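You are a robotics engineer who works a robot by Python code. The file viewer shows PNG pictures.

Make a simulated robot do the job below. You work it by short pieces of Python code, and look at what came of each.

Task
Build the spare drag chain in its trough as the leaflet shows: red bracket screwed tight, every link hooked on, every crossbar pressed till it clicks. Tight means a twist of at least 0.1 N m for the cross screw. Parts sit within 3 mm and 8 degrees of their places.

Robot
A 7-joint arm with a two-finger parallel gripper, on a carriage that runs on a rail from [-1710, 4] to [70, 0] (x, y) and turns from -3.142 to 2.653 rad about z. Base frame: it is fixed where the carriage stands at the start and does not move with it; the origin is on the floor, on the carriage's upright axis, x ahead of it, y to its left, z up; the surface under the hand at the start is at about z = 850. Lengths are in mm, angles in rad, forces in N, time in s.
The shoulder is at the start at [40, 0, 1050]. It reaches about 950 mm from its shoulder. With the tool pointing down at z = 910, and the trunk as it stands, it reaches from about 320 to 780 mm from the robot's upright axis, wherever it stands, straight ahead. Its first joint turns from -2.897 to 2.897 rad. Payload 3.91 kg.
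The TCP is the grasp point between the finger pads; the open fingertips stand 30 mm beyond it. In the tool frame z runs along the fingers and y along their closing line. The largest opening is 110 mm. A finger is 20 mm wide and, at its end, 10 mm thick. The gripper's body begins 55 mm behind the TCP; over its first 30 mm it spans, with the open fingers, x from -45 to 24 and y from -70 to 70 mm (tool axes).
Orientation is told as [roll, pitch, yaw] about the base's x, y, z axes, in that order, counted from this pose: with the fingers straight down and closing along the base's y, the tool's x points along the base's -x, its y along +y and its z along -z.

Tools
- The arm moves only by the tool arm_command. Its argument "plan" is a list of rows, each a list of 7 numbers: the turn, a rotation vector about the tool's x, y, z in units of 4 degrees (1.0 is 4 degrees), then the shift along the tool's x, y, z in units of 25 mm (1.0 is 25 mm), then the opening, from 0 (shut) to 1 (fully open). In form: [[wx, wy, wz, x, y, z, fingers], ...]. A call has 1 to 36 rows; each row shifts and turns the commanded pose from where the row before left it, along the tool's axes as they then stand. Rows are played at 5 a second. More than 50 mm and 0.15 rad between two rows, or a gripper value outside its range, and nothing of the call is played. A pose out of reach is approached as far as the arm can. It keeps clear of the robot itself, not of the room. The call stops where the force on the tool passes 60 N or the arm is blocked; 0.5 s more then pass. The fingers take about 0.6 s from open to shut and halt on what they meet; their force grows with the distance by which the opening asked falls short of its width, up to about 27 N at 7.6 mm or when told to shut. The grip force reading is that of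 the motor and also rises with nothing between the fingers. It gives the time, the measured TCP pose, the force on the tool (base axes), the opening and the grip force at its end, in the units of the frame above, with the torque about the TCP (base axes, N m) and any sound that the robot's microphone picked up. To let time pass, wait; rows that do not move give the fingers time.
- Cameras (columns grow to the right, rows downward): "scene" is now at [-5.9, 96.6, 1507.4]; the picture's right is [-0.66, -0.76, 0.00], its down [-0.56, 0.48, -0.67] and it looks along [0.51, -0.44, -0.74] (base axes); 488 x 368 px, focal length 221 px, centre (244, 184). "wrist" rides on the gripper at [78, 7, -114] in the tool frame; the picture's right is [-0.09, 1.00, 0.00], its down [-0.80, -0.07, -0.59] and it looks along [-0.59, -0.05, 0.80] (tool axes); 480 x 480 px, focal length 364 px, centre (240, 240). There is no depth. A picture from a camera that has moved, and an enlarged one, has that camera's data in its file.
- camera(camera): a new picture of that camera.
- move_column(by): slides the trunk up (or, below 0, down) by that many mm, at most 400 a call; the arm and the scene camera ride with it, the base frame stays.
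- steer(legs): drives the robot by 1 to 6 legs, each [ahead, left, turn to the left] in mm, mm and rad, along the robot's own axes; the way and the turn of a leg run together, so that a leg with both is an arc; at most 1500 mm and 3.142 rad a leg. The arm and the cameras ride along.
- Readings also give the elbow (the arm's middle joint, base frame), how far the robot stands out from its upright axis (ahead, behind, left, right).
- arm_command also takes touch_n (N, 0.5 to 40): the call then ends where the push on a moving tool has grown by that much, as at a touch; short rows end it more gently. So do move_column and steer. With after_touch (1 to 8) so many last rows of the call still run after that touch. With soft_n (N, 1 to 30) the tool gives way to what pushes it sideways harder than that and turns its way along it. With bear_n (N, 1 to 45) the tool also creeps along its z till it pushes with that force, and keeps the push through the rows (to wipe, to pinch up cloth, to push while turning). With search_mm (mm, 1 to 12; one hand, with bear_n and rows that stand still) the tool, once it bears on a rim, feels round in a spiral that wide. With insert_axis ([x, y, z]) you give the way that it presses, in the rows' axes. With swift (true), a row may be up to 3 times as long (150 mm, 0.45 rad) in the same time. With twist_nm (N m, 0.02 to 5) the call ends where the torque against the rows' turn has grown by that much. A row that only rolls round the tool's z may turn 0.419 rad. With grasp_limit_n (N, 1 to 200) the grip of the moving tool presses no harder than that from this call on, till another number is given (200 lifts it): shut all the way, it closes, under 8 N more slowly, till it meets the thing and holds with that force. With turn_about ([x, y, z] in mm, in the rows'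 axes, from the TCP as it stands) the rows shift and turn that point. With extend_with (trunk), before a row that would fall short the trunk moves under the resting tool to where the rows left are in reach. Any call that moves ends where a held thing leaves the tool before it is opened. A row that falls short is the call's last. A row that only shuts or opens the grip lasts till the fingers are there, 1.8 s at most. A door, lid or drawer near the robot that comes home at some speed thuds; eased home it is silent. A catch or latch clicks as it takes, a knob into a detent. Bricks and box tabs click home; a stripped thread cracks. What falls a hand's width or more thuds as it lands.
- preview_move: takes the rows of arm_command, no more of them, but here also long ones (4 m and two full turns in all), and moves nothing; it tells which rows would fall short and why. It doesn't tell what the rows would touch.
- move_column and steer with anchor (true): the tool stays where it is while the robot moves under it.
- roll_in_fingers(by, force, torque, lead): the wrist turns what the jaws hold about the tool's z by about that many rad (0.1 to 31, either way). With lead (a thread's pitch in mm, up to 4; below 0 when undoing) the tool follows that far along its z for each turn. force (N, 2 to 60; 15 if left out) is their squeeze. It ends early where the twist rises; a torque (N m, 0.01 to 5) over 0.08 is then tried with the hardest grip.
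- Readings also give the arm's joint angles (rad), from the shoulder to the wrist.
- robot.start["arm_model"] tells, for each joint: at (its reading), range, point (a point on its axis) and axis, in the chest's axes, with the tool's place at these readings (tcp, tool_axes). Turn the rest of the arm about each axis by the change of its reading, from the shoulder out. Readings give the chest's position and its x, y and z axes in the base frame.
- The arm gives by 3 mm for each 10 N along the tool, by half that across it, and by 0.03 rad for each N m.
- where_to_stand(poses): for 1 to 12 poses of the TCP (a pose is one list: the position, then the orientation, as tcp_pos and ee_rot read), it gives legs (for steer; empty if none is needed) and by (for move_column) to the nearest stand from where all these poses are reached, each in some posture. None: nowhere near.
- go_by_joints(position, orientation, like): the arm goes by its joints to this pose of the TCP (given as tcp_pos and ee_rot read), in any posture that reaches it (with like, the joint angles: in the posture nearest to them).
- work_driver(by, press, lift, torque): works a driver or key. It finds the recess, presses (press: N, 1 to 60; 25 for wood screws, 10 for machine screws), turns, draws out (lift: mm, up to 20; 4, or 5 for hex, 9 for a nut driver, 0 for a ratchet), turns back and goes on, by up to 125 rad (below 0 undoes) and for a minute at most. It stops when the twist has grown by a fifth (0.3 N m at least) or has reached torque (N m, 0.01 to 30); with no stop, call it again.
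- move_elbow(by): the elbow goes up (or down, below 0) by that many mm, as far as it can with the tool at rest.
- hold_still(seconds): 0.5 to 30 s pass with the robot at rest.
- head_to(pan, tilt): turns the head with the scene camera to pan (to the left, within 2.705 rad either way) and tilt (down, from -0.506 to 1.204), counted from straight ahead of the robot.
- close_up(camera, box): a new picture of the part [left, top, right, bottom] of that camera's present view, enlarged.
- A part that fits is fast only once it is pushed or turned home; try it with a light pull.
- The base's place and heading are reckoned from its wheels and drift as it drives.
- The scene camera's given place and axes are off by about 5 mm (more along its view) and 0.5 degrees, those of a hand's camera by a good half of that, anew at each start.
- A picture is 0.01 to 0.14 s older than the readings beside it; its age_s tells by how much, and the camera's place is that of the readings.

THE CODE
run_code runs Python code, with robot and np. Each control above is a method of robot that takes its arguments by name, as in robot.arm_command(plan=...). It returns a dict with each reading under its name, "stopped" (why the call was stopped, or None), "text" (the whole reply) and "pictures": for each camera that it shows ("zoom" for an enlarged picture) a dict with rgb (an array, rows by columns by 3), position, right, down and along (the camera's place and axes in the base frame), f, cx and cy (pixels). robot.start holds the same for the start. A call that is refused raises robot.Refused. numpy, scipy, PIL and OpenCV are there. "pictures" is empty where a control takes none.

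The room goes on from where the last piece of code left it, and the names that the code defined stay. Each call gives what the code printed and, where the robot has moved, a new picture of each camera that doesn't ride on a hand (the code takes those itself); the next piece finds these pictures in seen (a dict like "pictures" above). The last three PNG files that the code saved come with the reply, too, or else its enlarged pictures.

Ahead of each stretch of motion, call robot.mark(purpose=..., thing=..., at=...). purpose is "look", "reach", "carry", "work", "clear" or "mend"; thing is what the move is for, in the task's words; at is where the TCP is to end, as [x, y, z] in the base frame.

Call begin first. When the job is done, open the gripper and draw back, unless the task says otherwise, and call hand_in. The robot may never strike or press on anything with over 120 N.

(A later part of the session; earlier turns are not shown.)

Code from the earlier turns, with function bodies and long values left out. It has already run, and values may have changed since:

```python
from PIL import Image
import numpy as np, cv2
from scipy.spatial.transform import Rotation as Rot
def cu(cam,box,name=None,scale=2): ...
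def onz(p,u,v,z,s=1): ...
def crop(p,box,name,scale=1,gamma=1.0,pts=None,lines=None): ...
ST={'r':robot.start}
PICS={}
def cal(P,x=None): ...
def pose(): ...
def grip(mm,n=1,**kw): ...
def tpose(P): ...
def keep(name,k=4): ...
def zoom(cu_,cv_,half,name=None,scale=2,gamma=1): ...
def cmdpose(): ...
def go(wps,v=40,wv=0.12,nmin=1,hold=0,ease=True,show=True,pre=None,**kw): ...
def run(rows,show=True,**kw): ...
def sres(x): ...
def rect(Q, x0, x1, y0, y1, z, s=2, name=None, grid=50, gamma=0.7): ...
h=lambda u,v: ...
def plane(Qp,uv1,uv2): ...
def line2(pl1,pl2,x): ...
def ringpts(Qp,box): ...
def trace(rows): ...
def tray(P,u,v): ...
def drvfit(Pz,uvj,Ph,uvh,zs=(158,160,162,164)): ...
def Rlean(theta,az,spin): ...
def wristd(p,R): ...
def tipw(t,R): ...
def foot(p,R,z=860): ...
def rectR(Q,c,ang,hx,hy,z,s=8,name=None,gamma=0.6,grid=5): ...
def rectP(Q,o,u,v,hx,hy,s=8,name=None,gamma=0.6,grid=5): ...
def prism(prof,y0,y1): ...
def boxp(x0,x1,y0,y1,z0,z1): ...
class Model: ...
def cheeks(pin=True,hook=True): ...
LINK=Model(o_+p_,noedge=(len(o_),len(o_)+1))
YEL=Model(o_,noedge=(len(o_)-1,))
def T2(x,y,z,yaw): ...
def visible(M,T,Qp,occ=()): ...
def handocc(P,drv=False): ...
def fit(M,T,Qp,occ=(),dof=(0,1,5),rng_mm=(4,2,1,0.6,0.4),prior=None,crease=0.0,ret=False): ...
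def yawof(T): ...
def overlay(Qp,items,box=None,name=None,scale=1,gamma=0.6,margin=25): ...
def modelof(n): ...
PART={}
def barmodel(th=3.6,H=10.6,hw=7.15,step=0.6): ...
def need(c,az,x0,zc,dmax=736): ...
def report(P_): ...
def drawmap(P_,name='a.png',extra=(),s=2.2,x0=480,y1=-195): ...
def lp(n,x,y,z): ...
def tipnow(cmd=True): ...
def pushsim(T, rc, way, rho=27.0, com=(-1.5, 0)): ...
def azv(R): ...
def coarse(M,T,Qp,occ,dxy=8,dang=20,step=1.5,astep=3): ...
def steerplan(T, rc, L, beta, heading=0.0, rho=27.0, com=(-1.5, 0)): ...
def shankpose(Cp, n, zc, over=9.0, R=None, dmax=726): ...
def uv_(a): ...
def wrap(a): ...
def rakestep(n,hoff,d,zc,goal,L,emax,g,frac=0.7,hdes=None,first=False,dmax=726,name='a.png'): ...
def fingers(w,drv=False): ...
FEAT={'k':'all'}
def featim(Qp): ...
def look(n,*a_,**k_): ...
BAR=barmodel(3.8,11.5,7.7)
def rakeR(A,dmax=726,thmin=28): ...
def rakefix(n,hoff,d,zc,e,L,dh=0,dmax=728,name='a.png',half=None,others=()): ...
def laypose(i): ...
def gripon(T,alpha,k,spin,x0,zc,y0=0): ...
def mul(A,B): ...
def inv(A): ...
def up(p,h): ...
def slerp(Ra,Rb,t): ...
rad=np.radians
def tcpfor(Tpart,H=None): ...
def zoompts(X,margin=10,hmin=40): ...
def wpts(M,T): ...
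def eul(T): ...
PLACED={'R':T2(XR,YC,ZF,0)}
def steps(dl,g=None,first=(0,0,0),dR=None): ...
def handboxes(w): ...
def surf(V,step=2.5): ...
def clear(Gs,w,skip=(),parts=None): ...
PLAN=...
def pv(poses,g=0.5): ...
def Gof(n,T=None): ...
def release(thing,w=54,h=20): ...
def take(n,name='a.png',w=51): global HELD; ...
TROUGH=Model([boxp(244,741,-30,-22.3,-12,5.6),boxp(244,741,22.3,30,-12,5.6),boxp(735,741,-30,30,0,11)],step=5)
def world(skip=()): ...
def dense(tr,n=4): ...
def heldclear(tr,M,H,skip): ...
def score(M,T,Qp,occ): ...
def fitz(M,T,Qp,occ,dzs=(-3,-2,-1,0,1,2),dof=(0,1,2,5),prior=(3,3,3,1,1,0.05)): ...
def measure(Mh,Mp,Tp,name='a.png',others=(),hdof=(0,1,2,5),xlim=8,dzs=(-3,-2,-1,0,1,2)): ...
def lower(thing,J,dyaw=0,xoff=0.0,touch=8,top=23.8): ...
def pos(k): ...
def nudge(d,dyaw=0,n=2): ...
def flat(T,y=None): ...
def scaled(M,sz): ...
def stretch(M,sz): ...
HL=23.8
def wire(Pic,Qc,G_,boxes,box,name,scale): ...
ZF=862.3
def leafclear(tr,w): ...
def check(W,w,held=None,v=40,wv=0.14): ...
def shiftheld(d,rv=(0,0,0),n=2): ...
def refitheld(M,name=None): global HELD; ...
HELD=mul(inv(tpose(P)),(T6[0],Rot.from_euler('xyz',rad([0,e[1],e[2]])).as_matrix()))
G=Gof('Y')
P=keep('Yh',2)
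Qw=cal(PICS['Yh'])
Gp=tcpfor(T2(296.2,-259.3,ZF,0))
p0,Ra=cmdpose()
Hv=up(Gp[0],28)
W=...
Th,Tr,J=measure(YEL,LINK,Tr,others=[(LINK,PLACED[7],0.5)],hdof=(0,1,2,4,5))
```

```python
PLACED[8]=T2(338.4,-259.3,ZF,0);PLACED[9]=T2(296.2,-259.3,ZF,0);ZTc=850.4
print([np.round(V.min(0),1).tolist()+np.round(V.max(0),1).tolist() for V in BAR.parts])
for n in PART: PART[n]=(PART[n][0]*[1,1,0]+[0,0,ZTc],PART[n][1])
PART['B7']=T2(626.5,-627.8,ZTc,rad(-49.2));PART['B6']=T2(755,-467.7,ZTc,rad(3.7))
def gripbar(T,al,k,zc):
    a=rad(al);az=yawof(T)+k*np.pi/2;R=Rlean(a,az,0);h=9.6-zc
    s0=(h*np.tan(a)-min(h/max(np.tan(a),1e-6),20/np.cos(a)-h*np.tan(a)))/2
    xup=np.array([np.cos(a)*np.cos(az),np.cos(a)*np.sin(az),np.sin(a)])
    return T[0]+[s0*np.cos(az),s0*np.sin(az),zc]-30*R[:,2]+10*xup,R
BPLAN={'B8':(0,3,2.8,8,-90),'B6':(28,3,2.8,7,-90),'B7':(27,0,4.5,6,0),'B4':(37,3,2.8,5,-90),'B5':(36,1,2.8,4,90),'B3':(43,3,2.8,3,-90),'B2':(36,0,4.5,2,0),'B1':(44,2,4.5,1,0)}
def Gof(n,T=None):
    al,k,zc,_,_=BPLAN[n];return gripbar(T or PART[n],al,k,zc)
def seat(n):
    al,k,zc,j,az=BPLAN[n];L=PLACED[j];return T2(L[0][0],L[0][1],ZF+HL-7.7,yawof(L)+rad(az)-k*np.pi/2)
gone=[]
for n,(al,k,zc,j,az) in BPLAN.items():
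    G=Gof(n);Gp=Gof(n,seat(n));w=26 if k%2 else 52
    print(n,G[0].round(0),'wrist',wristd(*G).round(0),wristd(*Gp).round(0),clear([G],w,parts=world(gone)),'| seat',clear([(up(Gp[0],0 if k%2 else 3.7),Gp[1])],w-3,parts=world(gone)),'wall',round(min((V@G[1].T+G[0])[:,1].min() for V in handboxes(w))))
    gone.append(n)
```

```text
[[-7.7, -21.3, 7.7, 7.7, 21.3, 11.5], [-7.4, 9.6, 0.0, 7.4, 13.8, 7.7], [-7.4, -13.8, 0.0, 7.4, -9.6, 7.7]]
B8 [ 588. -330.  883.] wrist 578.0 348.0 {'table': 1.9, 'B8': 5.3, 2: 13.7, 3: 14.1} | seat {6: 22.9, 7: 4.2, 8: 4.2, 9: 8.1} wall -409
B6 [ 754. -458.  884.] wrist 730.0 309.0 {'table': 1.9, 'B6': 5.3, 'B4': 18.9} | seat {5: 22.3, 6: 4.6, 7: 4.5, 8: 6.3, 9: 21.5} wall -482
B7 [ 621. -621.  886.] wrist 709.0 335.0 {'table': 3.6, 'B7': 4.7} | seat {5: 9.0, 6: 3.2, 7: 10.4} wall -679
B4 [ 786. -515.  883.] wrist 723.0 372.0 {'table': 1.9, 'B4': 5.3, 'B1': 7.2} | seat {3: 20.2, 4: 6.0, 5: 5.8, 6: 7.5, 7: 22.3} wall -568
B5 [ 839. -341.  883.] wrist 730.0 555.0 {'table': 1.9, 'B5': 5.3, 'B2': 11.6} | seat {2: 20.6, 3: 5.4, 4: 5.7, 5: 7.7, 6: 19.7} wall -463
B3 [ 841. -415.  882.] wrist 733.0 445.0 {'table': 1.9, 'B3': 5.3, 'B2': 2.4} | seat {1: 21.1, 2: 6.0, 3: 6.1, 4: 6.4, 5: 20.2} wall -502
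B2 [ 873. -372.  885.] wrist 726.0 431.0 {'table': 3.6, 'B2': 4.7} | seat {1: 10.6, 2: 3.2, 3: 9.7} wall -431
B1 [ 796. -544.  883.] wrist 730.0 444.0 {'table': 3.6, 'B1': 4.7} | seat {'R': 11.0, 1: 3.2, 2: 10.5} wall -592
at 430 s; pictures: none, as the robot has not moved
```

```python
G=Gof('B8');release('yellow bracket');p0,Ra=cmdpose()
W=[(p0+[14,-10,16],slerp(Ra,G[1],0.05),52),([460,-305,945],slerp(Ra,G[1],0.55),38),(G[0]+[-18,4,46],slerp(Ra,G[1],0.97),28),(G[0]+[0,0,24],G[1],28)]
check(W,40)
robot.mark(purpose='reach',thing='crossbar 1',at=[float(v) for v in G[0].round(1)])
go(W,v=42,wv=0.14)
look('B8',name='a.png',dxy=4,dang=6,scale=2);ST['picB8']=ST['look']
Z=cu('scene',[196,150,302,246],'b.png',3)
```

```text
t 431.1 p [ 307.05 -259.98  922.37] e [-0.006, -0.415, -3.138] F [-0.7, 0.6, -0.4] T [0.0, 0.02, 0.03] w 54.2 gf 0.2 
  q [-0.232, 0.717, -1.211, 2.265, 0.421, 0.902, 1.857] STOP: None []
  meas-cmd [ 0.01 -0.49 -0.57] [ 2.28 -2.7   3.35]
10 rows; hand {3: 10.6, 4: 18.2, 5: 23.4, 6: 21.7, 7: 18.5, 8: 7.9, 9: 6.7, 2: 13.2, 'B8': 15.3} leaflet 143.7 held  every row is in reach
t 433.8 p [ 589.12 -329.72  906.45] e [-0.0, -0.0, -2.269] F [-0.2, 0.2, 0.1] T [0.0, 0.01, -0.01] w 28.2 gf 0.1 
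  q [0.157, 0.831, -0.686, 1.555, 0.6, 0.974, 1.241] STOP: None []
  meas-cmd [ 0.66  0.16 -0.75] [-0.07  0.21 -1.49]
  B8 [ 590.99 -330.66  850.4 ] -39.0 {'n': 194, 'inl': 1.0, 'med': 0.12} moved [ 2.5 -0.8  0. ] [0.  0.  0.9]
at 434 s; pictures: scene, a.png, b.png
```

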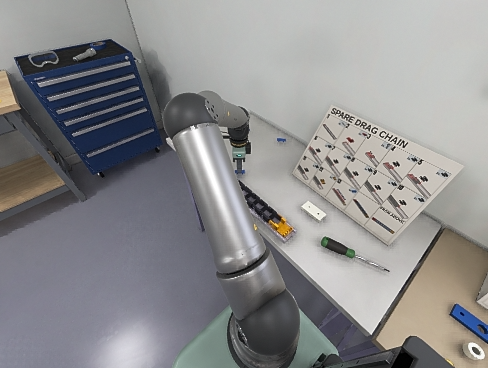

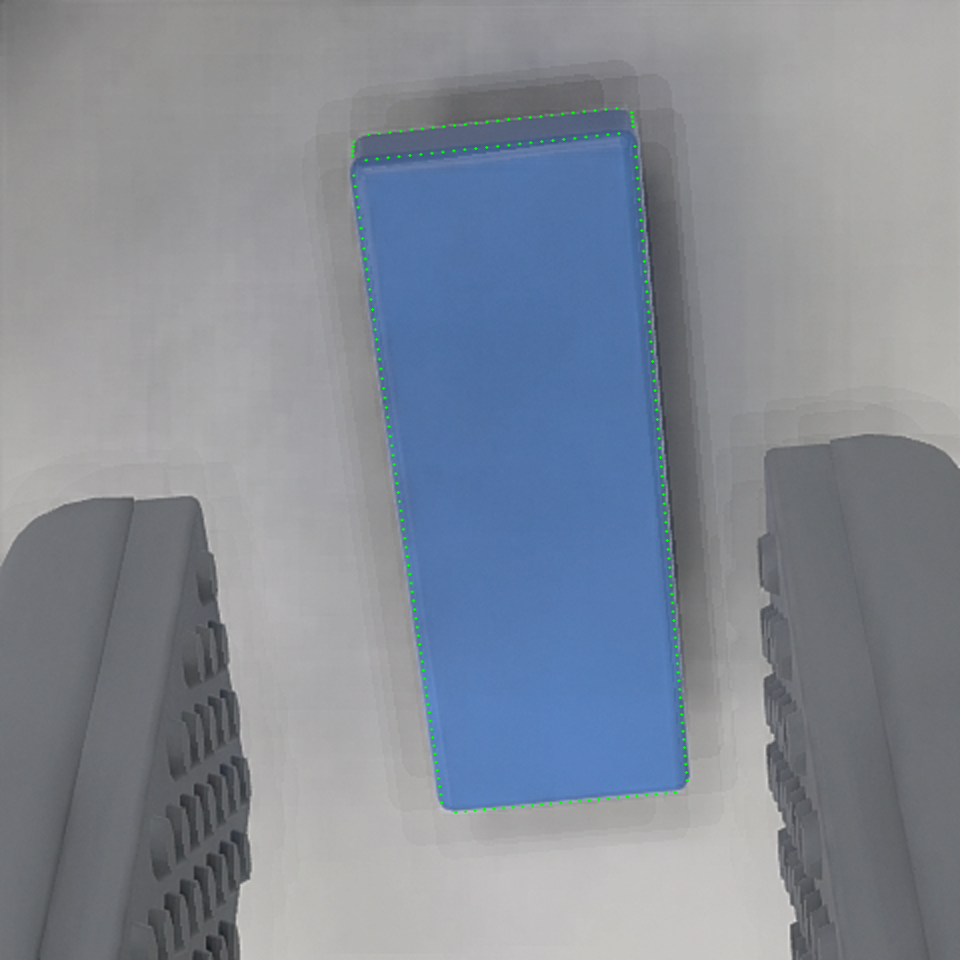

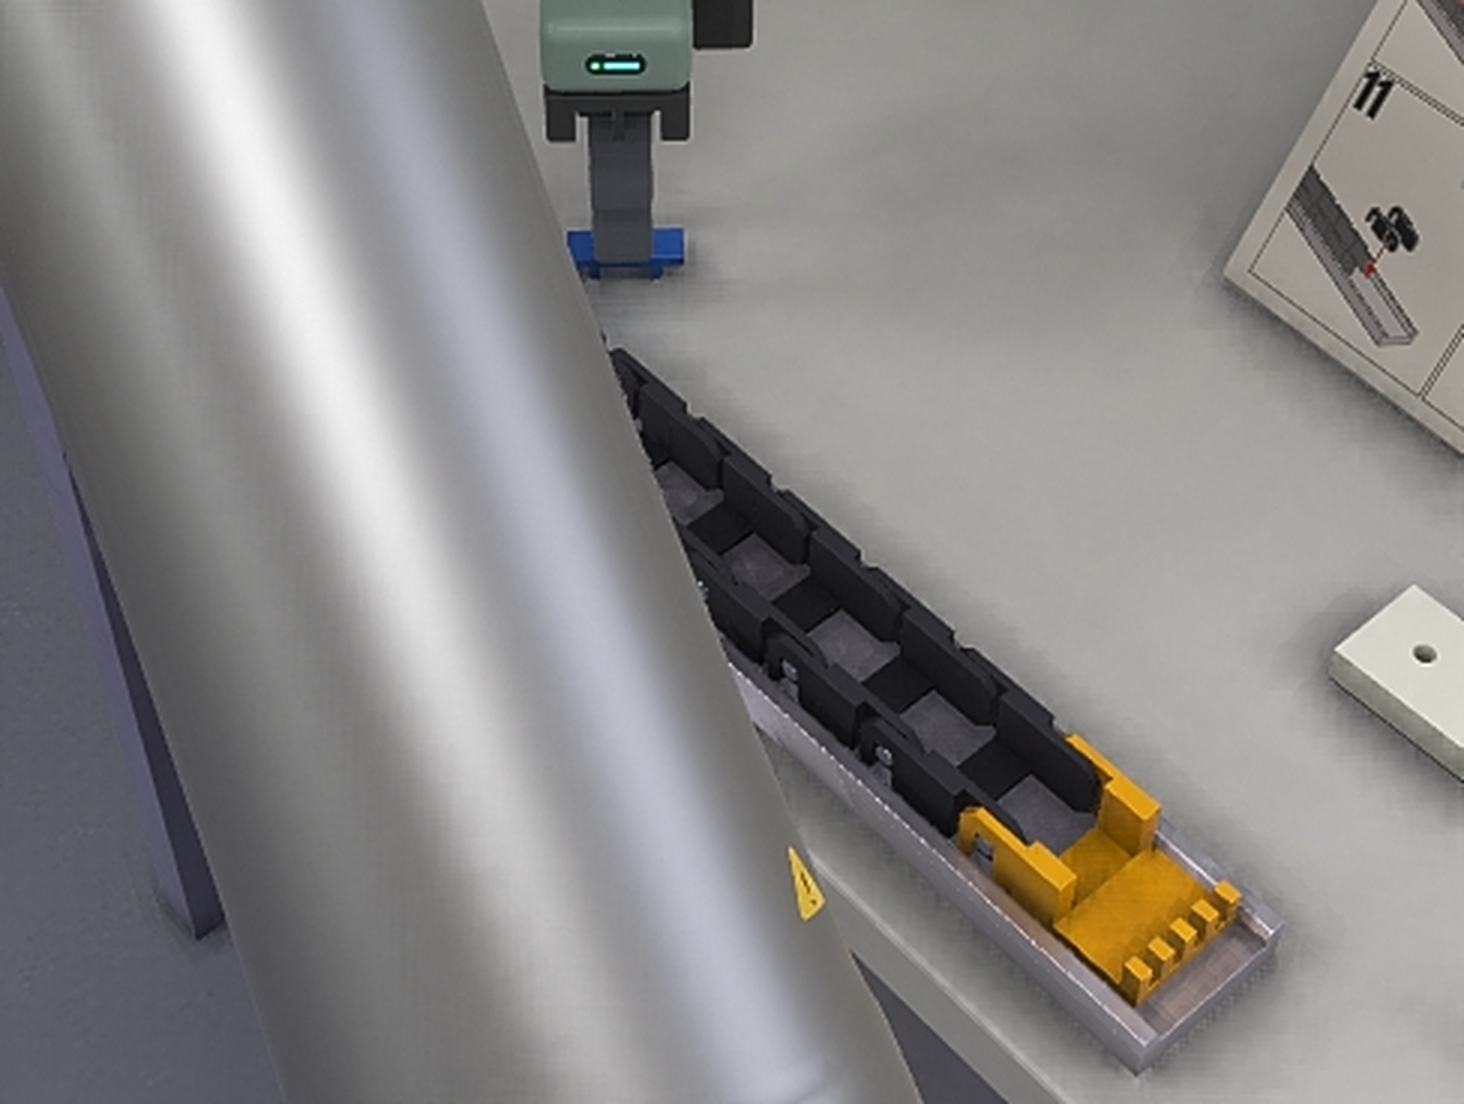

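```python
def takebar(n,name=None):
    global HELD
    G=Gof(n);w=24 if BPLAN[n][1]%2 else 50
    go([(G[0],G[1],w)],v=14);grip(0)
    look(n,name=name,dxy=2,dang=3,scale=2)
    P,Qp=ST['look']; HELD=mul(inv(tpose(P)),PART[n]);print(' HELD',HELD[0].round(2),'nominal',mul(inv(Gof(n)),PART[n])[0].round(2),np.degrees(Rot.from_matrix(Gof(n)[1]@tpose(P)[1].T).as_rotvec()).round(2))
    FEAT['k']='blue';T6,inf=fit(BAR,PART[n],Qp,handocc(P),dof=(0,1,2,5),rng_mm=(0.6,0.4));FEAT['k']='all'; print(' zfree',T6[0],eul(T6),inf)
def measurebar(n,name='a.png',hdof=(0,1,5),half=30):
    j=BPLAN[n][3];Tp=PLACED[j];Th=mul(pose(),HELD)
    P=zoompts(np.vstack([wpts(BAR,Th),wpts(LINK,Tp)[abs(LINK.P[:,0])<half]]));Qp=cal(P);occ=handocc(P)
    FEAT['k']='blue'
    try: Th,i1=fit(BAR,mul(tpose(P),HELD),Qp,occ+[(LINK,Tp,0.3)],dof=hdof,rng_mm=(1.5,1,0.6,0.4),prior=(1,1,1,.03,.03,0.02))
    finally: FEAT['k']='all'
    nb=[(M,T,0.4) for k,(M,T) in world([j,n]).items() if np.linalg.norm(T[0]-Tp[0])<60]
    oc2=occ+[(BAR,Th,0.5)]+nb;out=[]
    for dx in (-1.2,0,1.2):
        for dy in (-1.2,0,1.2):
            T1,inf=fit(LINK,(Tp[0]+[dx,dy,0],Tp[1]),Qp,oc2,dof=(0,1,2,5),rng_mm=(1,0.6,0.4),crease=0.7,prior=(3,3,0.7,1,1,0.02));out.append((score(LINK,T1,Qp,oc2),T1,inf))
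    s,Tr,i2=max(out,key=lambda x:x[0]);J=Th[0]-(Tr[0]+[0,0,HL-7.7]);dy_=np.degrees(wrap(2*(yawof(Th)-yawof(Tr)))/2)
    print(' bar',Th[0].round(2),eul(Th),i1,'slip',(mul(inv(tpose(P)),Th)[0]-HELD[0]).round(2));print(' link',Tr[0].round(2),eul(Tr),i2,round(s,2),'was',Tp[0].round(1));print(' bar-seat',J.round(2),'dyaw',round(dy_,2))
    overlay(Qp,[(BAR,Th,occ+[(LINK,Tr,0.3)]),(LINK,Tr,oc2)],[0,0,480,480],name,2);ST['m']=(P,Qp,Th,Tr);return Th,Tr,J,dy_
takebar('B8',name='b.png')
Gp=tcpfor(seat('B8')); p0,Ra=cmdpose();Hv=up(Gp[0],12)
W=[(p0+[-6,-1,30],slerp(Ra,Gp[1],0.03),0),([490,-305,Hv[2]+12],slerp(Ra,Gp[1],0.5),0),(Hv+[16,-6,10],slerp(Ra,Gp[1],0.98),0),(Hv,Gp[1],0)]
check(W,15,'B8')
robot.mark(purpose='carry',thing='crossbar 1',at=[float(v) for v in Gp[0].round(1)])
go(W,v=40,wv=0.14,hold=1); del PART['B8']
Th,Tr,J,dy=measurebar('B8')
```

```text
t 434.6 p [ 591.09 -330.24  883.07] e [-0.001, 0.0, -2.252] F [0.8, -0.1, 0.3] T [0.02, 0.03, 0.01] w 24.2 gf 0.0 
  q [0.175, 0.869, -0.658, 1.553, 0.618, 0.937, 1.216] STOP: None []
  meas-cmd [ 0.1   0.42 -0.13] [ 0.48  0.54 -0.37]
t 435.2 p [ 591.16 -330.3   883.04] e [-0.001, 0.0, -2.252] F [0.5, 0.2, -0.4] T [0.02, 0.03, 0.0] w 15.1 gf 26.8 
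  q [0.175, 0.869, -0.658, 1.553, 0.618, 0.937, 1.216] STOP: None ['mean force: [-0.01, -0.33, -0.32]']
  meas-cmd [ 0.16  0.32 -0.13] [ 0.45  0.5  -0.39]
  B8 [ 590.61 -330.88  850.4 ] -39.3 {'n': 98, 'inl': 0.98, 'med': 0.05} moved [-0.4 -0.2  0. ] [ 0.   0.  -0.3]
 HELD [-0.8  -0.04 32.64] nominal [ 0.   0.  32.8] [-0.03 -0.03 -0.29]
 zfree [ 590.58 -330.91  850.33] [  0.     0.   -39.32] {'n': 98, 'inl': 1.0, 'med': 0.04}
10 rows; hand {'table': 6.8, 2: 17.7, 3: 17.3, 4: 15.8, 5: 17.9, 6: 16.6, 7: 6.9, 8: 6.9, 9: 7.4} leaflet 143.1 held {5: 16.0, 6: 15.7, 7: 8.7, 8: 4.7, 9: 11.0} every row is in reach
t 437.6 p [ 337.37 -258.33  922.88] e [0.003, 0.003, -1.564] F [0.1, 0.2, -0.1] T [0.02, 0.02, -0.04] w 15.1 gf 27.3 
  q [0.257, 0.281, -0.663, 2.368, 0.326, 0.576, 0.386] STOP: None []
  meas-cmd [-1.09  0.17 -0.16] [ 3.29 -4.13  2.1 ]
 bar [ 337.49 -258.82  890.24] [ 0.19 -0.24  0.02] {'n': 97, 'inl': 0.98, 'med': 0.08} slip [0.2  0.05 0.  ]
 link [ 338.25 -257.99  863.05] [0.   0.   0.54] {'n': 197, 'inl': 0.98, 'med': 0.05} 0.55 was [ 338.4 -259.3  862.3]
 bar-seat [-0.76 -0.83 11.09] dyaw -0.52
at 438 s; pictures: scene, b.png, a.png
```

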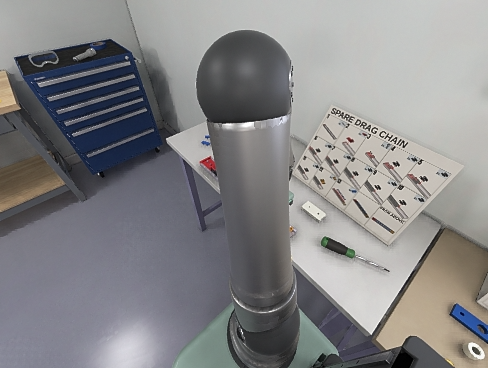

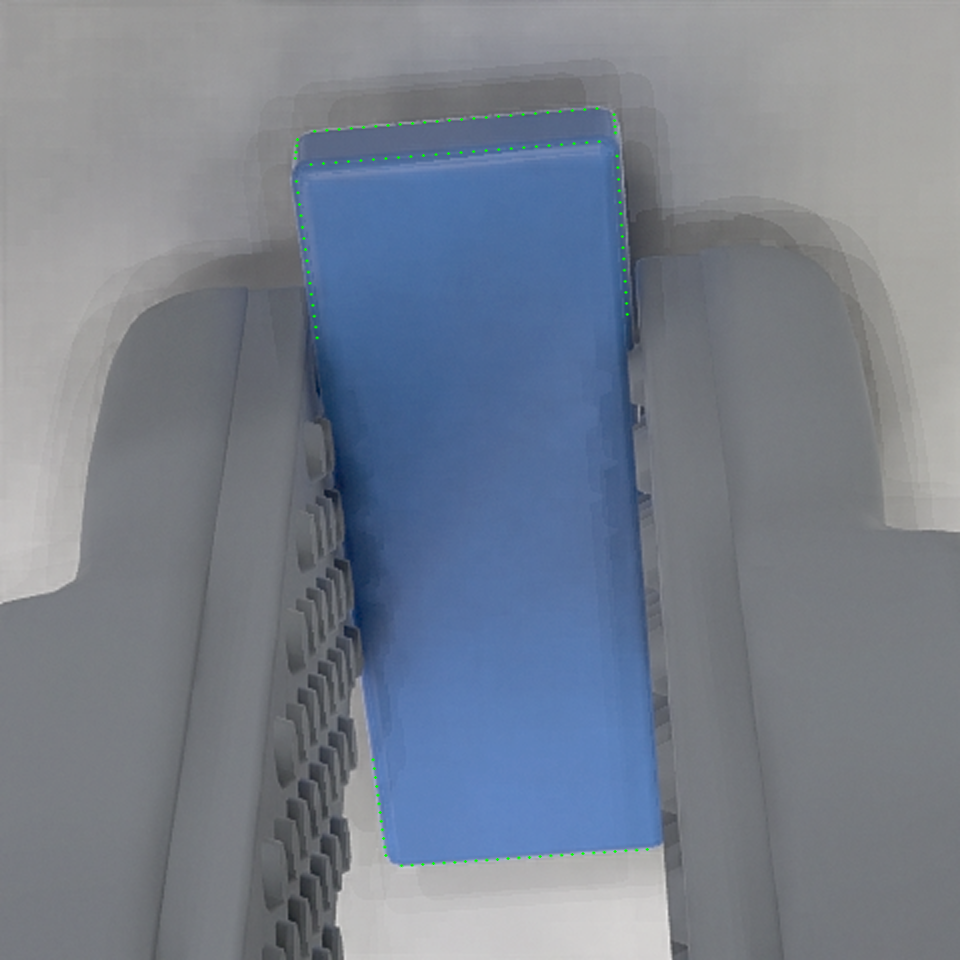

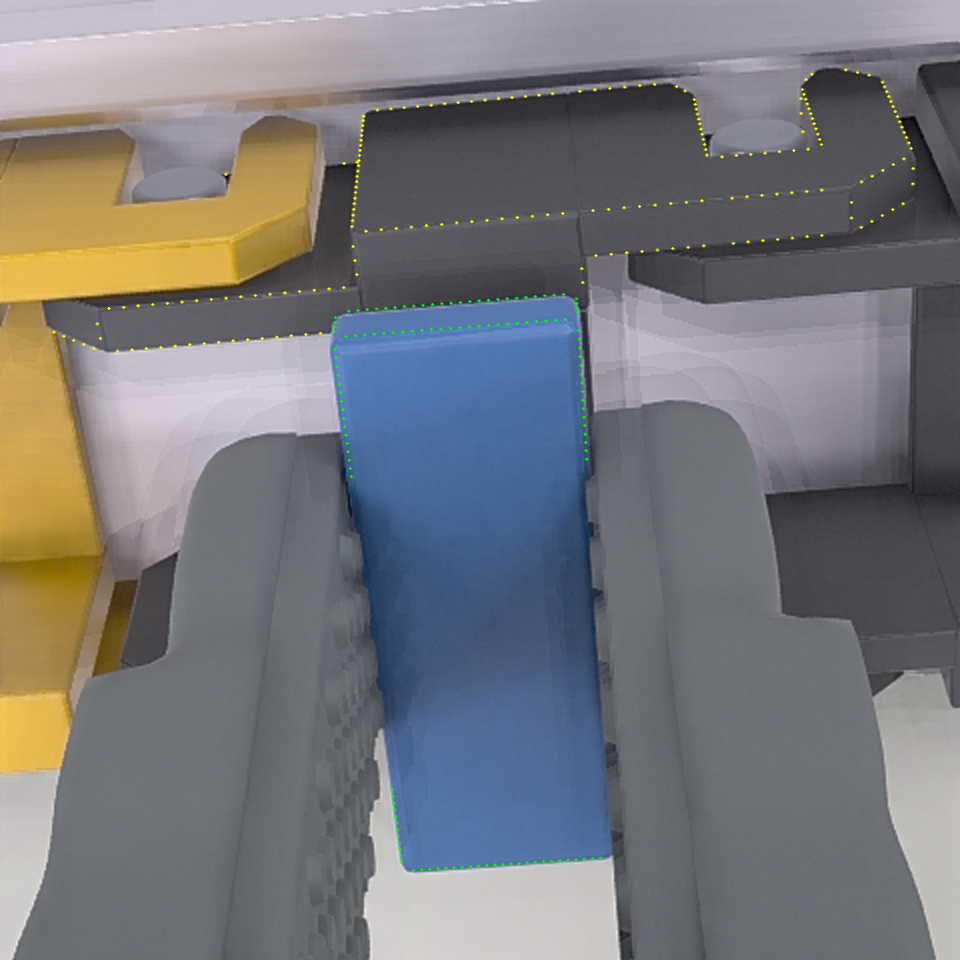

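```python
def pressbar(thing,J,dyaw=0,touch=20,over=9,fast=True):
    p,R=cmdpose();h=J[2]
    robot.mark(purpose='work',thing=thing,at=[float(v) for v in (p-J).round(1)])
    a=max(h-7.7-0.8,0.3);n=int(np.ceil((h-a)/2.4));m=int(np.ceil(over/1.6))
    dl=[a*0.4,a*0.6]+[(h-a)/n]*n+[over/m]*m
    c=ST['m'][2][0];dR=Rot.from_euler('z',-rad(dyaw)).as_matrix();pm=pose()[0]
    r=run(steps(dl,first=np.r_[-J[0],-J[1],0]+(dR@(pm-c)-(pm-c)),dR=dR),touch_n=touch); print(' went down',round(p[2]-cmdpose()[0][2],1),'of',round(h,1));return r
r=pressbar('crossbar 1',np.array([-0.55,-0.4,J[2]+0.4]),-0.4);print(r['text'][-400:]);print([k for k in r])
Th,Tr,J,dy=measurebar('B8',hdof=(0,1,2,5))
```

```text
t 440.3 p [ 339.61 -258.06  912.97] e [0.002, 0.004, -1.555] F [1.1, 2.6, 0.3] T [0.06, 0.0, 0.0] w 15.1 gf 27.2 
  q [0.278, 0.307, -0.637, 2.37, 0.36, 0.553, 0.353] STOP: stopped in row 11: the force on the tool changed by as much as was asked; the commanded po ['heard: snap']
  meas-cmd [0.68 0.04 0.  ] [ 4.34 -2.5   3.27]
 went down 10.0 of 11.5
, 91.0]
robot x, y, heading: [72.6, -2.9, -0.006]
stands out: [321.0, 1995.0, 232.0, 317.0]
chest position: [74.2, -0.4, 1054.0]
chest axes: [[1.0, 0.0001, 0.0], [-0.0001, 1.0, -0.0001], [0.0, 0.0001, 1.0]]
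head pan, tilt: [-0.716, 0.831]
heard: snap
stopped in row 11: the force on the tool changed by as much as was asked; the commanded pose now lies on the row's line, as far along as the tool got
['stopped', 'text', 'time_s', 'tcp_pos', 'ee_rot', 'ft_force', 'torque', 'width', 'gripper_force', 'joint angles', 'elbow', "joints allow a turn about the tool's z of", 'trunk travel left (down, up)', 'robot x, y, heading', 'stands out', 'chest position', 'chest axes', 'head pan, tilt', 'heard', 'stopped in row 11', 'pictures']
 bar [ 339.75 -258.35  880.77] [ 0.25 -0.15  0.4 ] {'n': 98, 'inl': 0.86, 'med': 0.03} slip [ 0.37  0.12 -0.44]
 link [ 339.55 -258.76  863.48] [0.   0.   0.16] {'n': 187, 'inl': 0.99, 'med': 0.06} 0.58 was [ 338.4 -259.3  862.3]
 bar-seat [0.2  0.41 1.2 ] dyaw 0.25
at 440 s; pictures: scene, a.png
```

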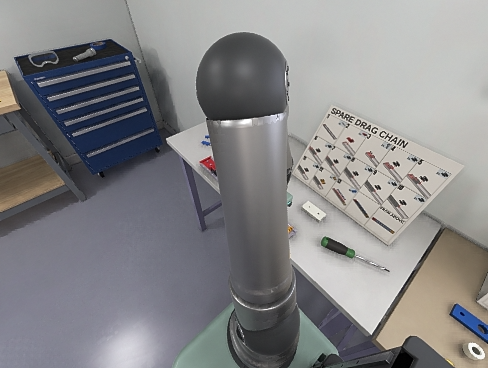

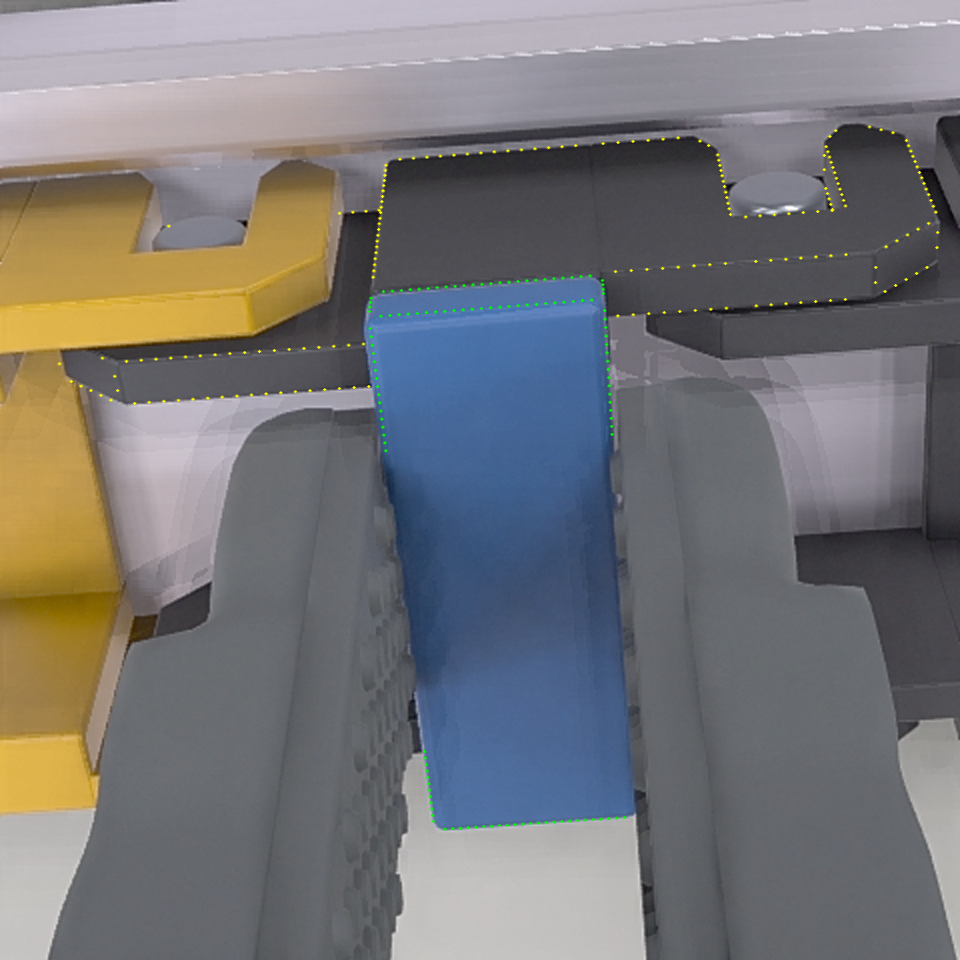

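```python
m0=ST['m']
r=run(steps([(0,-0.3,1.0),(0,0,1.2)]),touch_n=5)
P1=zoom(*[float(v) for v in (240-(m0[0]['cx']-240)*364/m0[0]['f'],240-(m0[0]['cy']-240)*364/m0[0]['f'],240*364/m0[0]['f'])])
Image.fromarray(np.hstack([crop(m0[0],[0,0,480,300],None,1.6,0.6),crop(P1,[0,0,480,300],None,1.6,0.6)])).save('a.png')
```

```text
t 440.9 p [ 338.43 -258.55  913.57] e [0.004, 0.007, -1.554] F [0.3, 2.6, -0.7] T [0.13, -0.07, -0.03] w 15.1 gf 26.7 
  q [0.279, 0.305, -0.639, 2.372, 0.36, 0.555, 0.349] STOP: None []
  meas-cmd [-0.53 -0.15 -1.61] [ 6.41 -3.95  4.58]
at 441 s; pictures: scene, a.png
```

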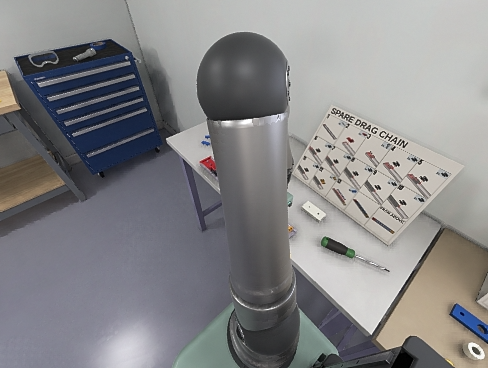

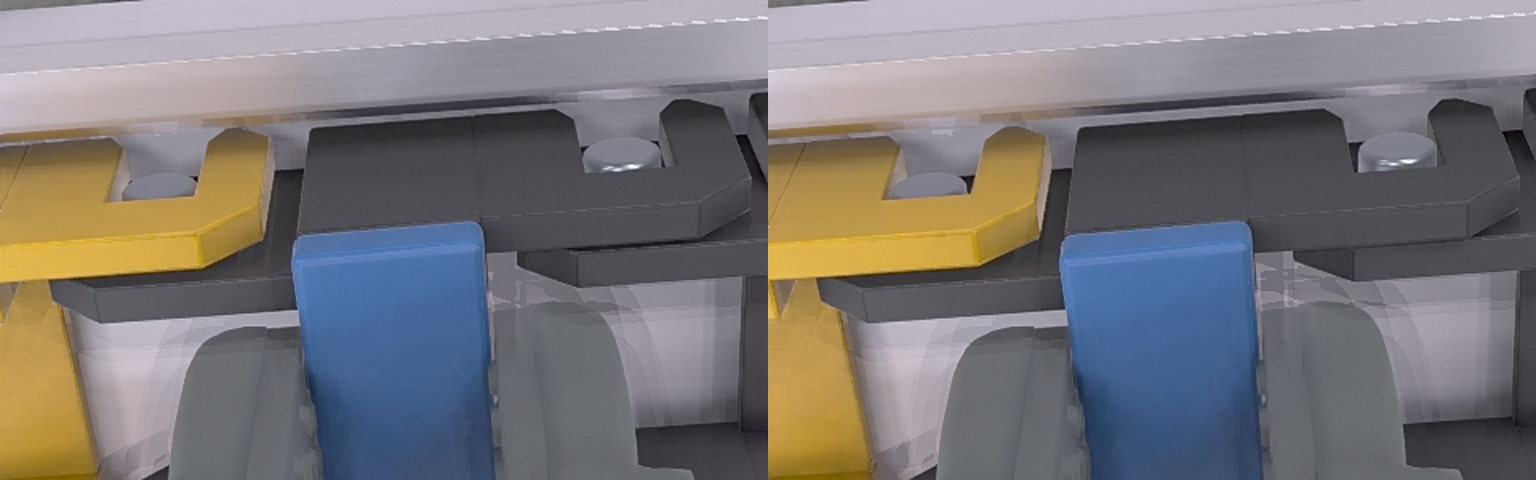

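```python
p,R=cmdpose();robot.mark(purpose='clear',thing='crossbar 1',at=[float(v) for v in up(p,14).round(1)])
rows=steps([(0,0.9,-2.2)]);rows+=[[0,0,0,0,0,0,24/110]]
Rc=cmdpose()[1];rows+=[[0,0,0,*[float(v) for v in Rc.T@np.array([0,0,h])/25],24/110] for h in (2.5,6.5,7.5)]
print(trace(rows)[-1][0]-p);run(rows)
PLACED['b8']=T2(*PLACED[8][0][:2],ZF+HL-7.7,0)
G=Gof('B6');p0,Ra=cmdpose()
W=[(p0+[16,-8,12],slerp(Ra,G[1],0.03),24),([560,-355,942],slerp(Ra,G[1],0.55),26),(G[0]+[-22,14,40],slerp(Ra,G[1],0.97),28),(G[0]+[0,0,22],G[1],28)]
check(W,28)
robot.mark(purpose='reach',thing='crossbar 2',at=[float(v) for v in G[0].round(1)])
go(W,v=44,wv=0.14)
look('B6',name='a.png',dxy=4,dang=6,scale=2);print(wristd(*Gof('B6')))
Z=cu('scene',[250,195,302,246],'b.png',2)
```

```text
[ 0.   0.9 14.3]
t 442.5 p [ 338.76 -258.56  929.25] e [-0.002, -0.002, -1.556] F [-0.8, 0.0, 0.1] T [0.0, -0.01, -0.01] w 24.5 gf 0.1 
  q [0.234, 0.265, -0.679, 2.361, 0.295, 0.592, 0.414] STOP: None []
  meas-cmd [-0.17 -1.04  0.54] [-2.14  1.29  2.48]
14 rows; hand {'table': 23.9, 4: 22.1, 5: 22.1, 6: 22.0, 7: 15.8, 8: 15.8, 9: 15.9, 'b8': 12.0, 'B6': 10.1} leaflet 123.5 held  every row is in reach
t 445.5 p [ 754.5  -457.35  905.17] e [-0.001, -0.486, -1.508] F [-0.2, 0.8, -0.6] T [-0.04, 0.01, -0.02] w 27.1 gf 0.0 
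  q [0.346, 1.304, -0.672, 0.574, 0.26, 1.068, 0.949] STOP: None []
  meas-cmd [ 0.13  0.53 -1.22] [ 2.76  1.16 -1.85]
  B6 [ 754.84 -465.71  850.4 ] 4.2 {'n': 121, 'inl': 1.0, 'med': 0.03} moved [-0.2  2.   0. ] [0.  0.  0.5]
727.6705198038243
at 445 s; pictures: scene, a.png, b.png
```

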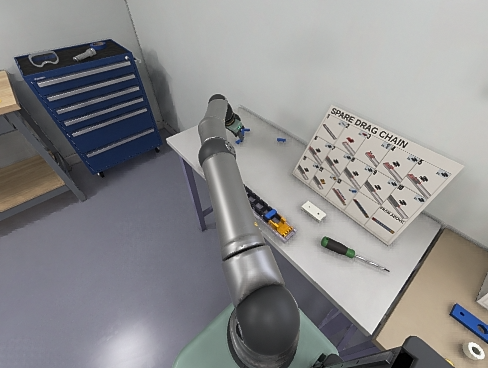

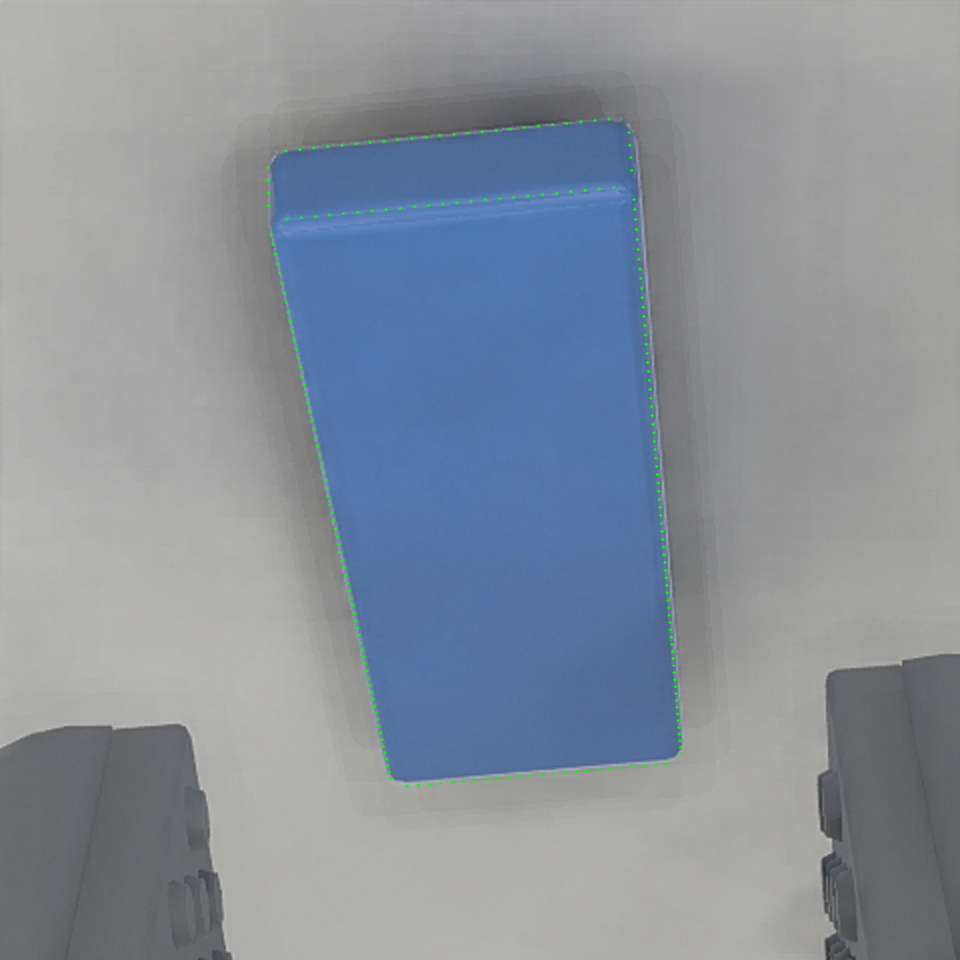

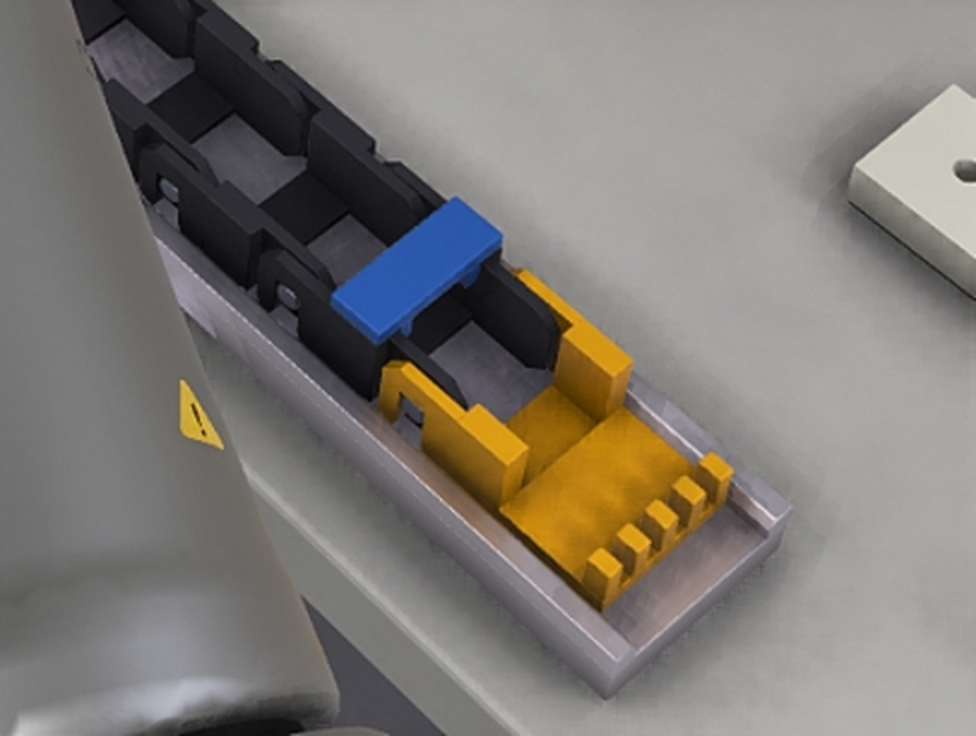

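```python
def lookbar(n,name=None,dxy=4,others=()):
    T0=PART[n];PART[n]=(T0[0]*[1,1,0]+[0,0,ZTc],T0[1]);look(n,name=name,dxy=dxy,dang=6 if dxy>2 else 3,scale=2,others=others)
    P,Qp=ST['look'];Ta=PART[n];occ=handocc(P)+[(BAR,PART[k],1.0) for k in others]
    FEAT['k']='blue'
    try: Tb,inf=fit(BAR,Ta,Qp,occ,dof=(0,1,2,5),rng_mm=(0.8,0.6,0.4))
    finally: FEAT['k']='all'
    d=Tb[0]-Ta[0];k=0.5 if abs(d[2])<1.6 else 0.8/abs(d[2]);PART[n]=(Ta[0]+k*d,Ta[1]);print('  zfree',Tb[0].round(2),inf,'->',PART[n][0].round(2))
def takebar(n,name=None,others=()):
    global HELD
    G=Gof(n,(PART[n][0]*[1,1,0]+[0,0,ZTc],PART[n][1]));w=24 if BPLAN[n][1]%2 else 50
    go([(G[0],G[1],w)],v=14);grip(0)
    lookbar(n,name,2,others);P,Qp=ST['look']; HELD=mul(inv(tpose(P)),PART[n]);print(' HELD',HELD[0].round(2),'nominal',mul(inv(Gof(n)),PART[n])[0].round(2),np.degrees(Rot.from_matrix(Gof(n)[1]@tpose(P)[1].T).as_rotvec()).round(2))
lookbar('B6',dxy=2)
takebar('B6',name='b.png')
Gp=tcpfor(seat('B6')); p0,Ra=cmdpose();Hv=up(Gp[0],12)
W=[(p0+[-10,6,26],slerp(Ra,Gp[1],0.03),0),([590,-365,Hv[2]+14],slerp(Ra,Gp[1],0.5),0),(Hv+[24,-12,12],slerp(Ra,Gp[1],0.98),0),(Hv,Gp[1],0)]
check(W,15,'B6')
robot.mark(purpose='carry',thing='crossbar 2',at=[float(v) for v in Gp[0].round(1)])
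go(W,v=42,wv=0.14,hold=1); del PART['B6']
Th,Tr,J,dy=measurebar('B6')
```

```text
B6 [ 754.84 -465.72  850.4 ] 4.2 {'n': 121, 'inl': 1.0, 'med': 0.03} moved [ 0. -0.  0.] [ 0.  0. -0.]
  zfree [ 754.76 -466.88  849.34] {'n': 121, 'inl': 1.0, 'med': 0.01} -> [ 754.8  -466.3   849.87]
t 446.4 p [ 754.35 -456.22  884.31] e [-0.001, -0.486, -1.498] F [-1.5, 0.5, -0.2] T [-0.03, -0.03, -0.04] w 24.1 gf 0.1 
  q [0.337, 1.319, -0.665, 0.609, 0.262, 1.019, 0.946] STOP: None []
  meas-cmd [ 0.26  0.27 -0.08] [ 2.8   1.24 -0.37]
t 447.0 p [ 754.05 -456.71  884.3 ] e [-0.001, -0.486, -1.499] F [-0.4, -0.5, 0.6] T [-0.03, -0.04, 0.02] w 14.9 gf 27.1 
  q [0.339, 1.319, -0.665, 0.609, 0.262, 1.019, 0.946] STOP: None ['mean force: [-0.04, 0.04, -0.02]']
  meas-cmd [-0.06 -0.25 -0.06] [ 2.8   1.18 -1.08]
  B6 [ 754.8  -466.79  850.4 ] 3.8 {'n': 121, 'inl': 0.71, 'med': 0.13} moved [-0.  -0.5  0. ] [ 0.   0.  -0.4]
  zfree [ 754.78 -465.82  851.05] {'n': 123, 'inl': 0.8, 'med': 0.09} -> [ 754.79 -466.31  850.72]
 HELD [ 7.16  0.09 34.19] nominal [ 7.26  0.   34.63] [-0.16 -0.07 -0.34]
14 rows; hand {'table': 6.5, 'B4': 19.5, 4: 18.7, 5: 14.3, 6: 11.5, 7: 11.7, 8: 15.3, 'b8': 15.2} leaflet 128.4 held {5: 17.0, 6: 9.3, 7: 4.7, 8: 10.7} every row is in reach
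t 450.0 p [ 380.12 -250.31  923.31] e [0.003, -0.488, -1.562] F [-0.1, -0.2, 0.7] T [0.0, 0.0, -0.01] w 14.9 gf 27.4 
  q [-0.496, 0.469, -1.147, 2.487, 0.098, 0.173, 0.92] STOP: None []
  meas-cmd [ 0.08 -0.64 -0.67] [-2.   -3.97  4.27]
 bar [ 380.43 -260.06  889.75] [-0.11 -0.23  0.42] {'n': 124, 'inl': 0.94, 'med': 0.14} slip [-0.05  0.01  0.02]
 link [ 381.53 -257.77  862.5 ] [0.   0.   0.64] {'n': 237, 'inl': 0.95, 'med': 0.09} 0.47 was [ 380.2 -259.3  862.3]
 bar-seat [-1.11 -2.29 11.15] dyaw -0.23
at 450 s; pictures: scene, b.png, a.png
```

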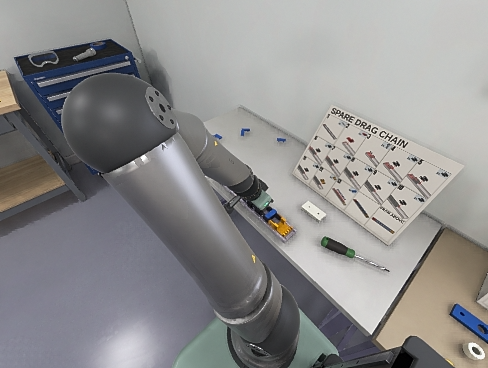

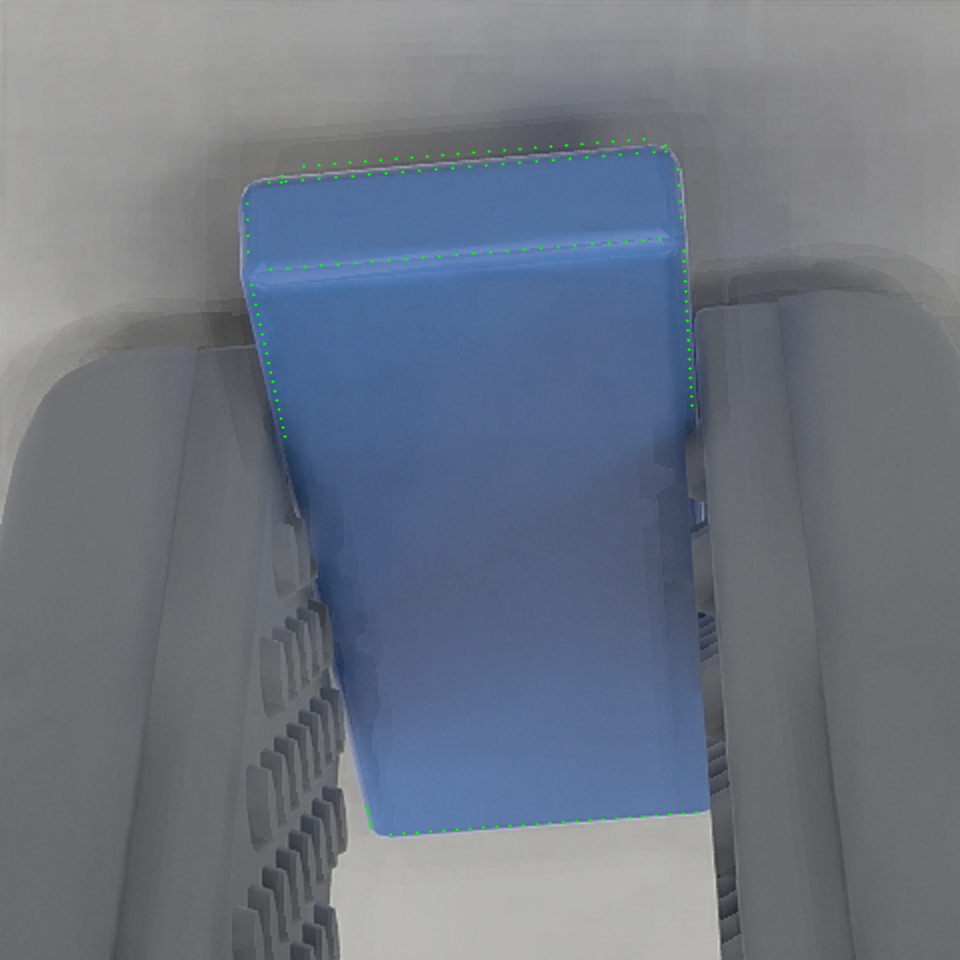

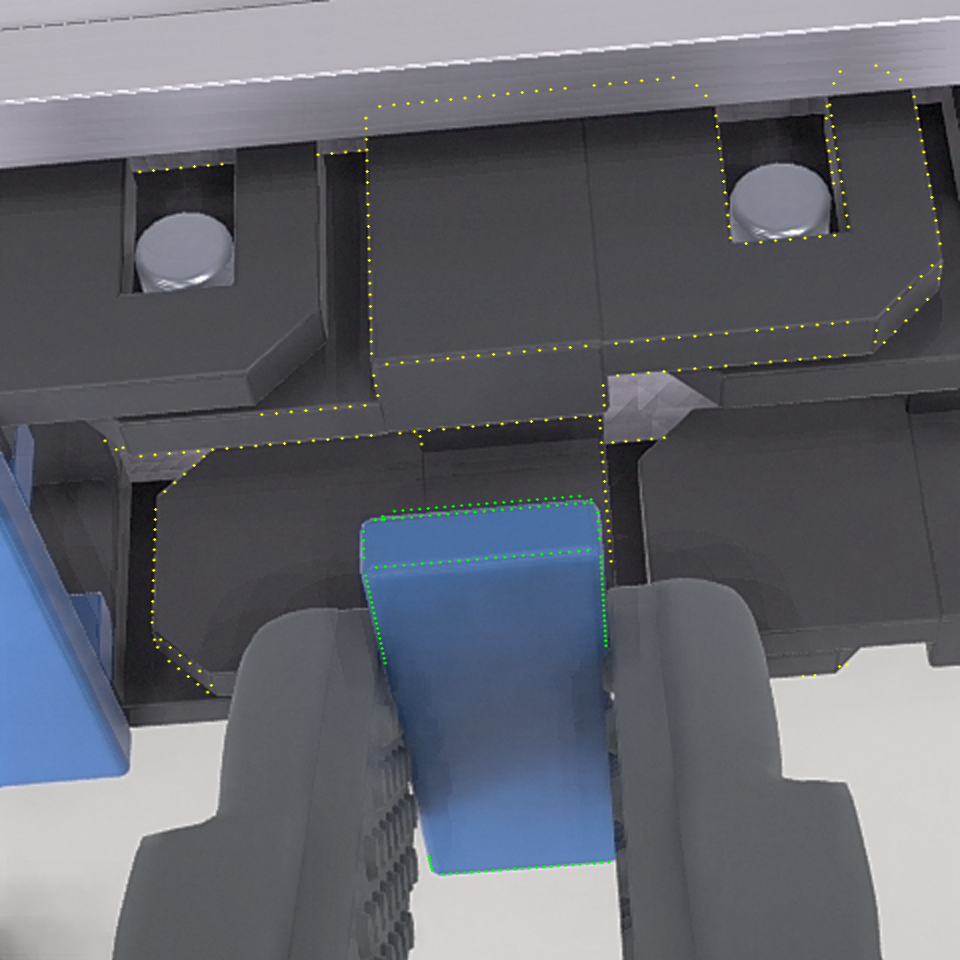

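```python
T8=(Tr[0]+[-42,0,0],Tr[1]);Tb=(T8[0]+[0,0,HL-7.7],T8[1])
P=zoompts(np.vstack([wpts(BAR,Tb),wpts(LINK,T8)[abs(LINK.P[:,0])<12]]));Qp=cal(P)
occ=handocc(P)+[(BAR,Tb,0.8),(LINK,Tr,0.4),(YEL,(T8[0]+[-42,0,0],T8[1]),0.4),(TROUGH,T2(0,Tr[0][1],Tr[0][2],0),0.3)]
T8,inf=fit(LINK,T8,Qp,occ,dof=(0,1,2,5),rng_mm=(1.2,0.8,0.5,0.4),crease=0.7,prior=(2,1,0.5,1,1,0.02));print(T8[0],eul(T8),inf)
overlay(Qp,[(LINK,T8,occ),(BAR,(T8[0]+[0,0,HL-7.7],T8[1]),handocc(P)+[(LINK,T8,0.1)])],[0,0,480,480],'a.png',2)
rectP(Qp,T8[0]+T8[1]@[7.7,0,HL],T8[1][:,1],T8[1][:,2],26,10,s=26,name='b.png',grid=2)
rectP(Qp,T8[0]+T8[1]@[0,21.3,HL],T8[1][:,0],T8[1][:,2],12,8,s=40,name='c.png',grid=1);
```

```text
[ 339.48 -257.71  862.46] [0.  0.  0.7] {'n': 214, 'inl': 0.99, 'med': 0.11}
at 450 s; pictures: a.png, b.png, c.png
```

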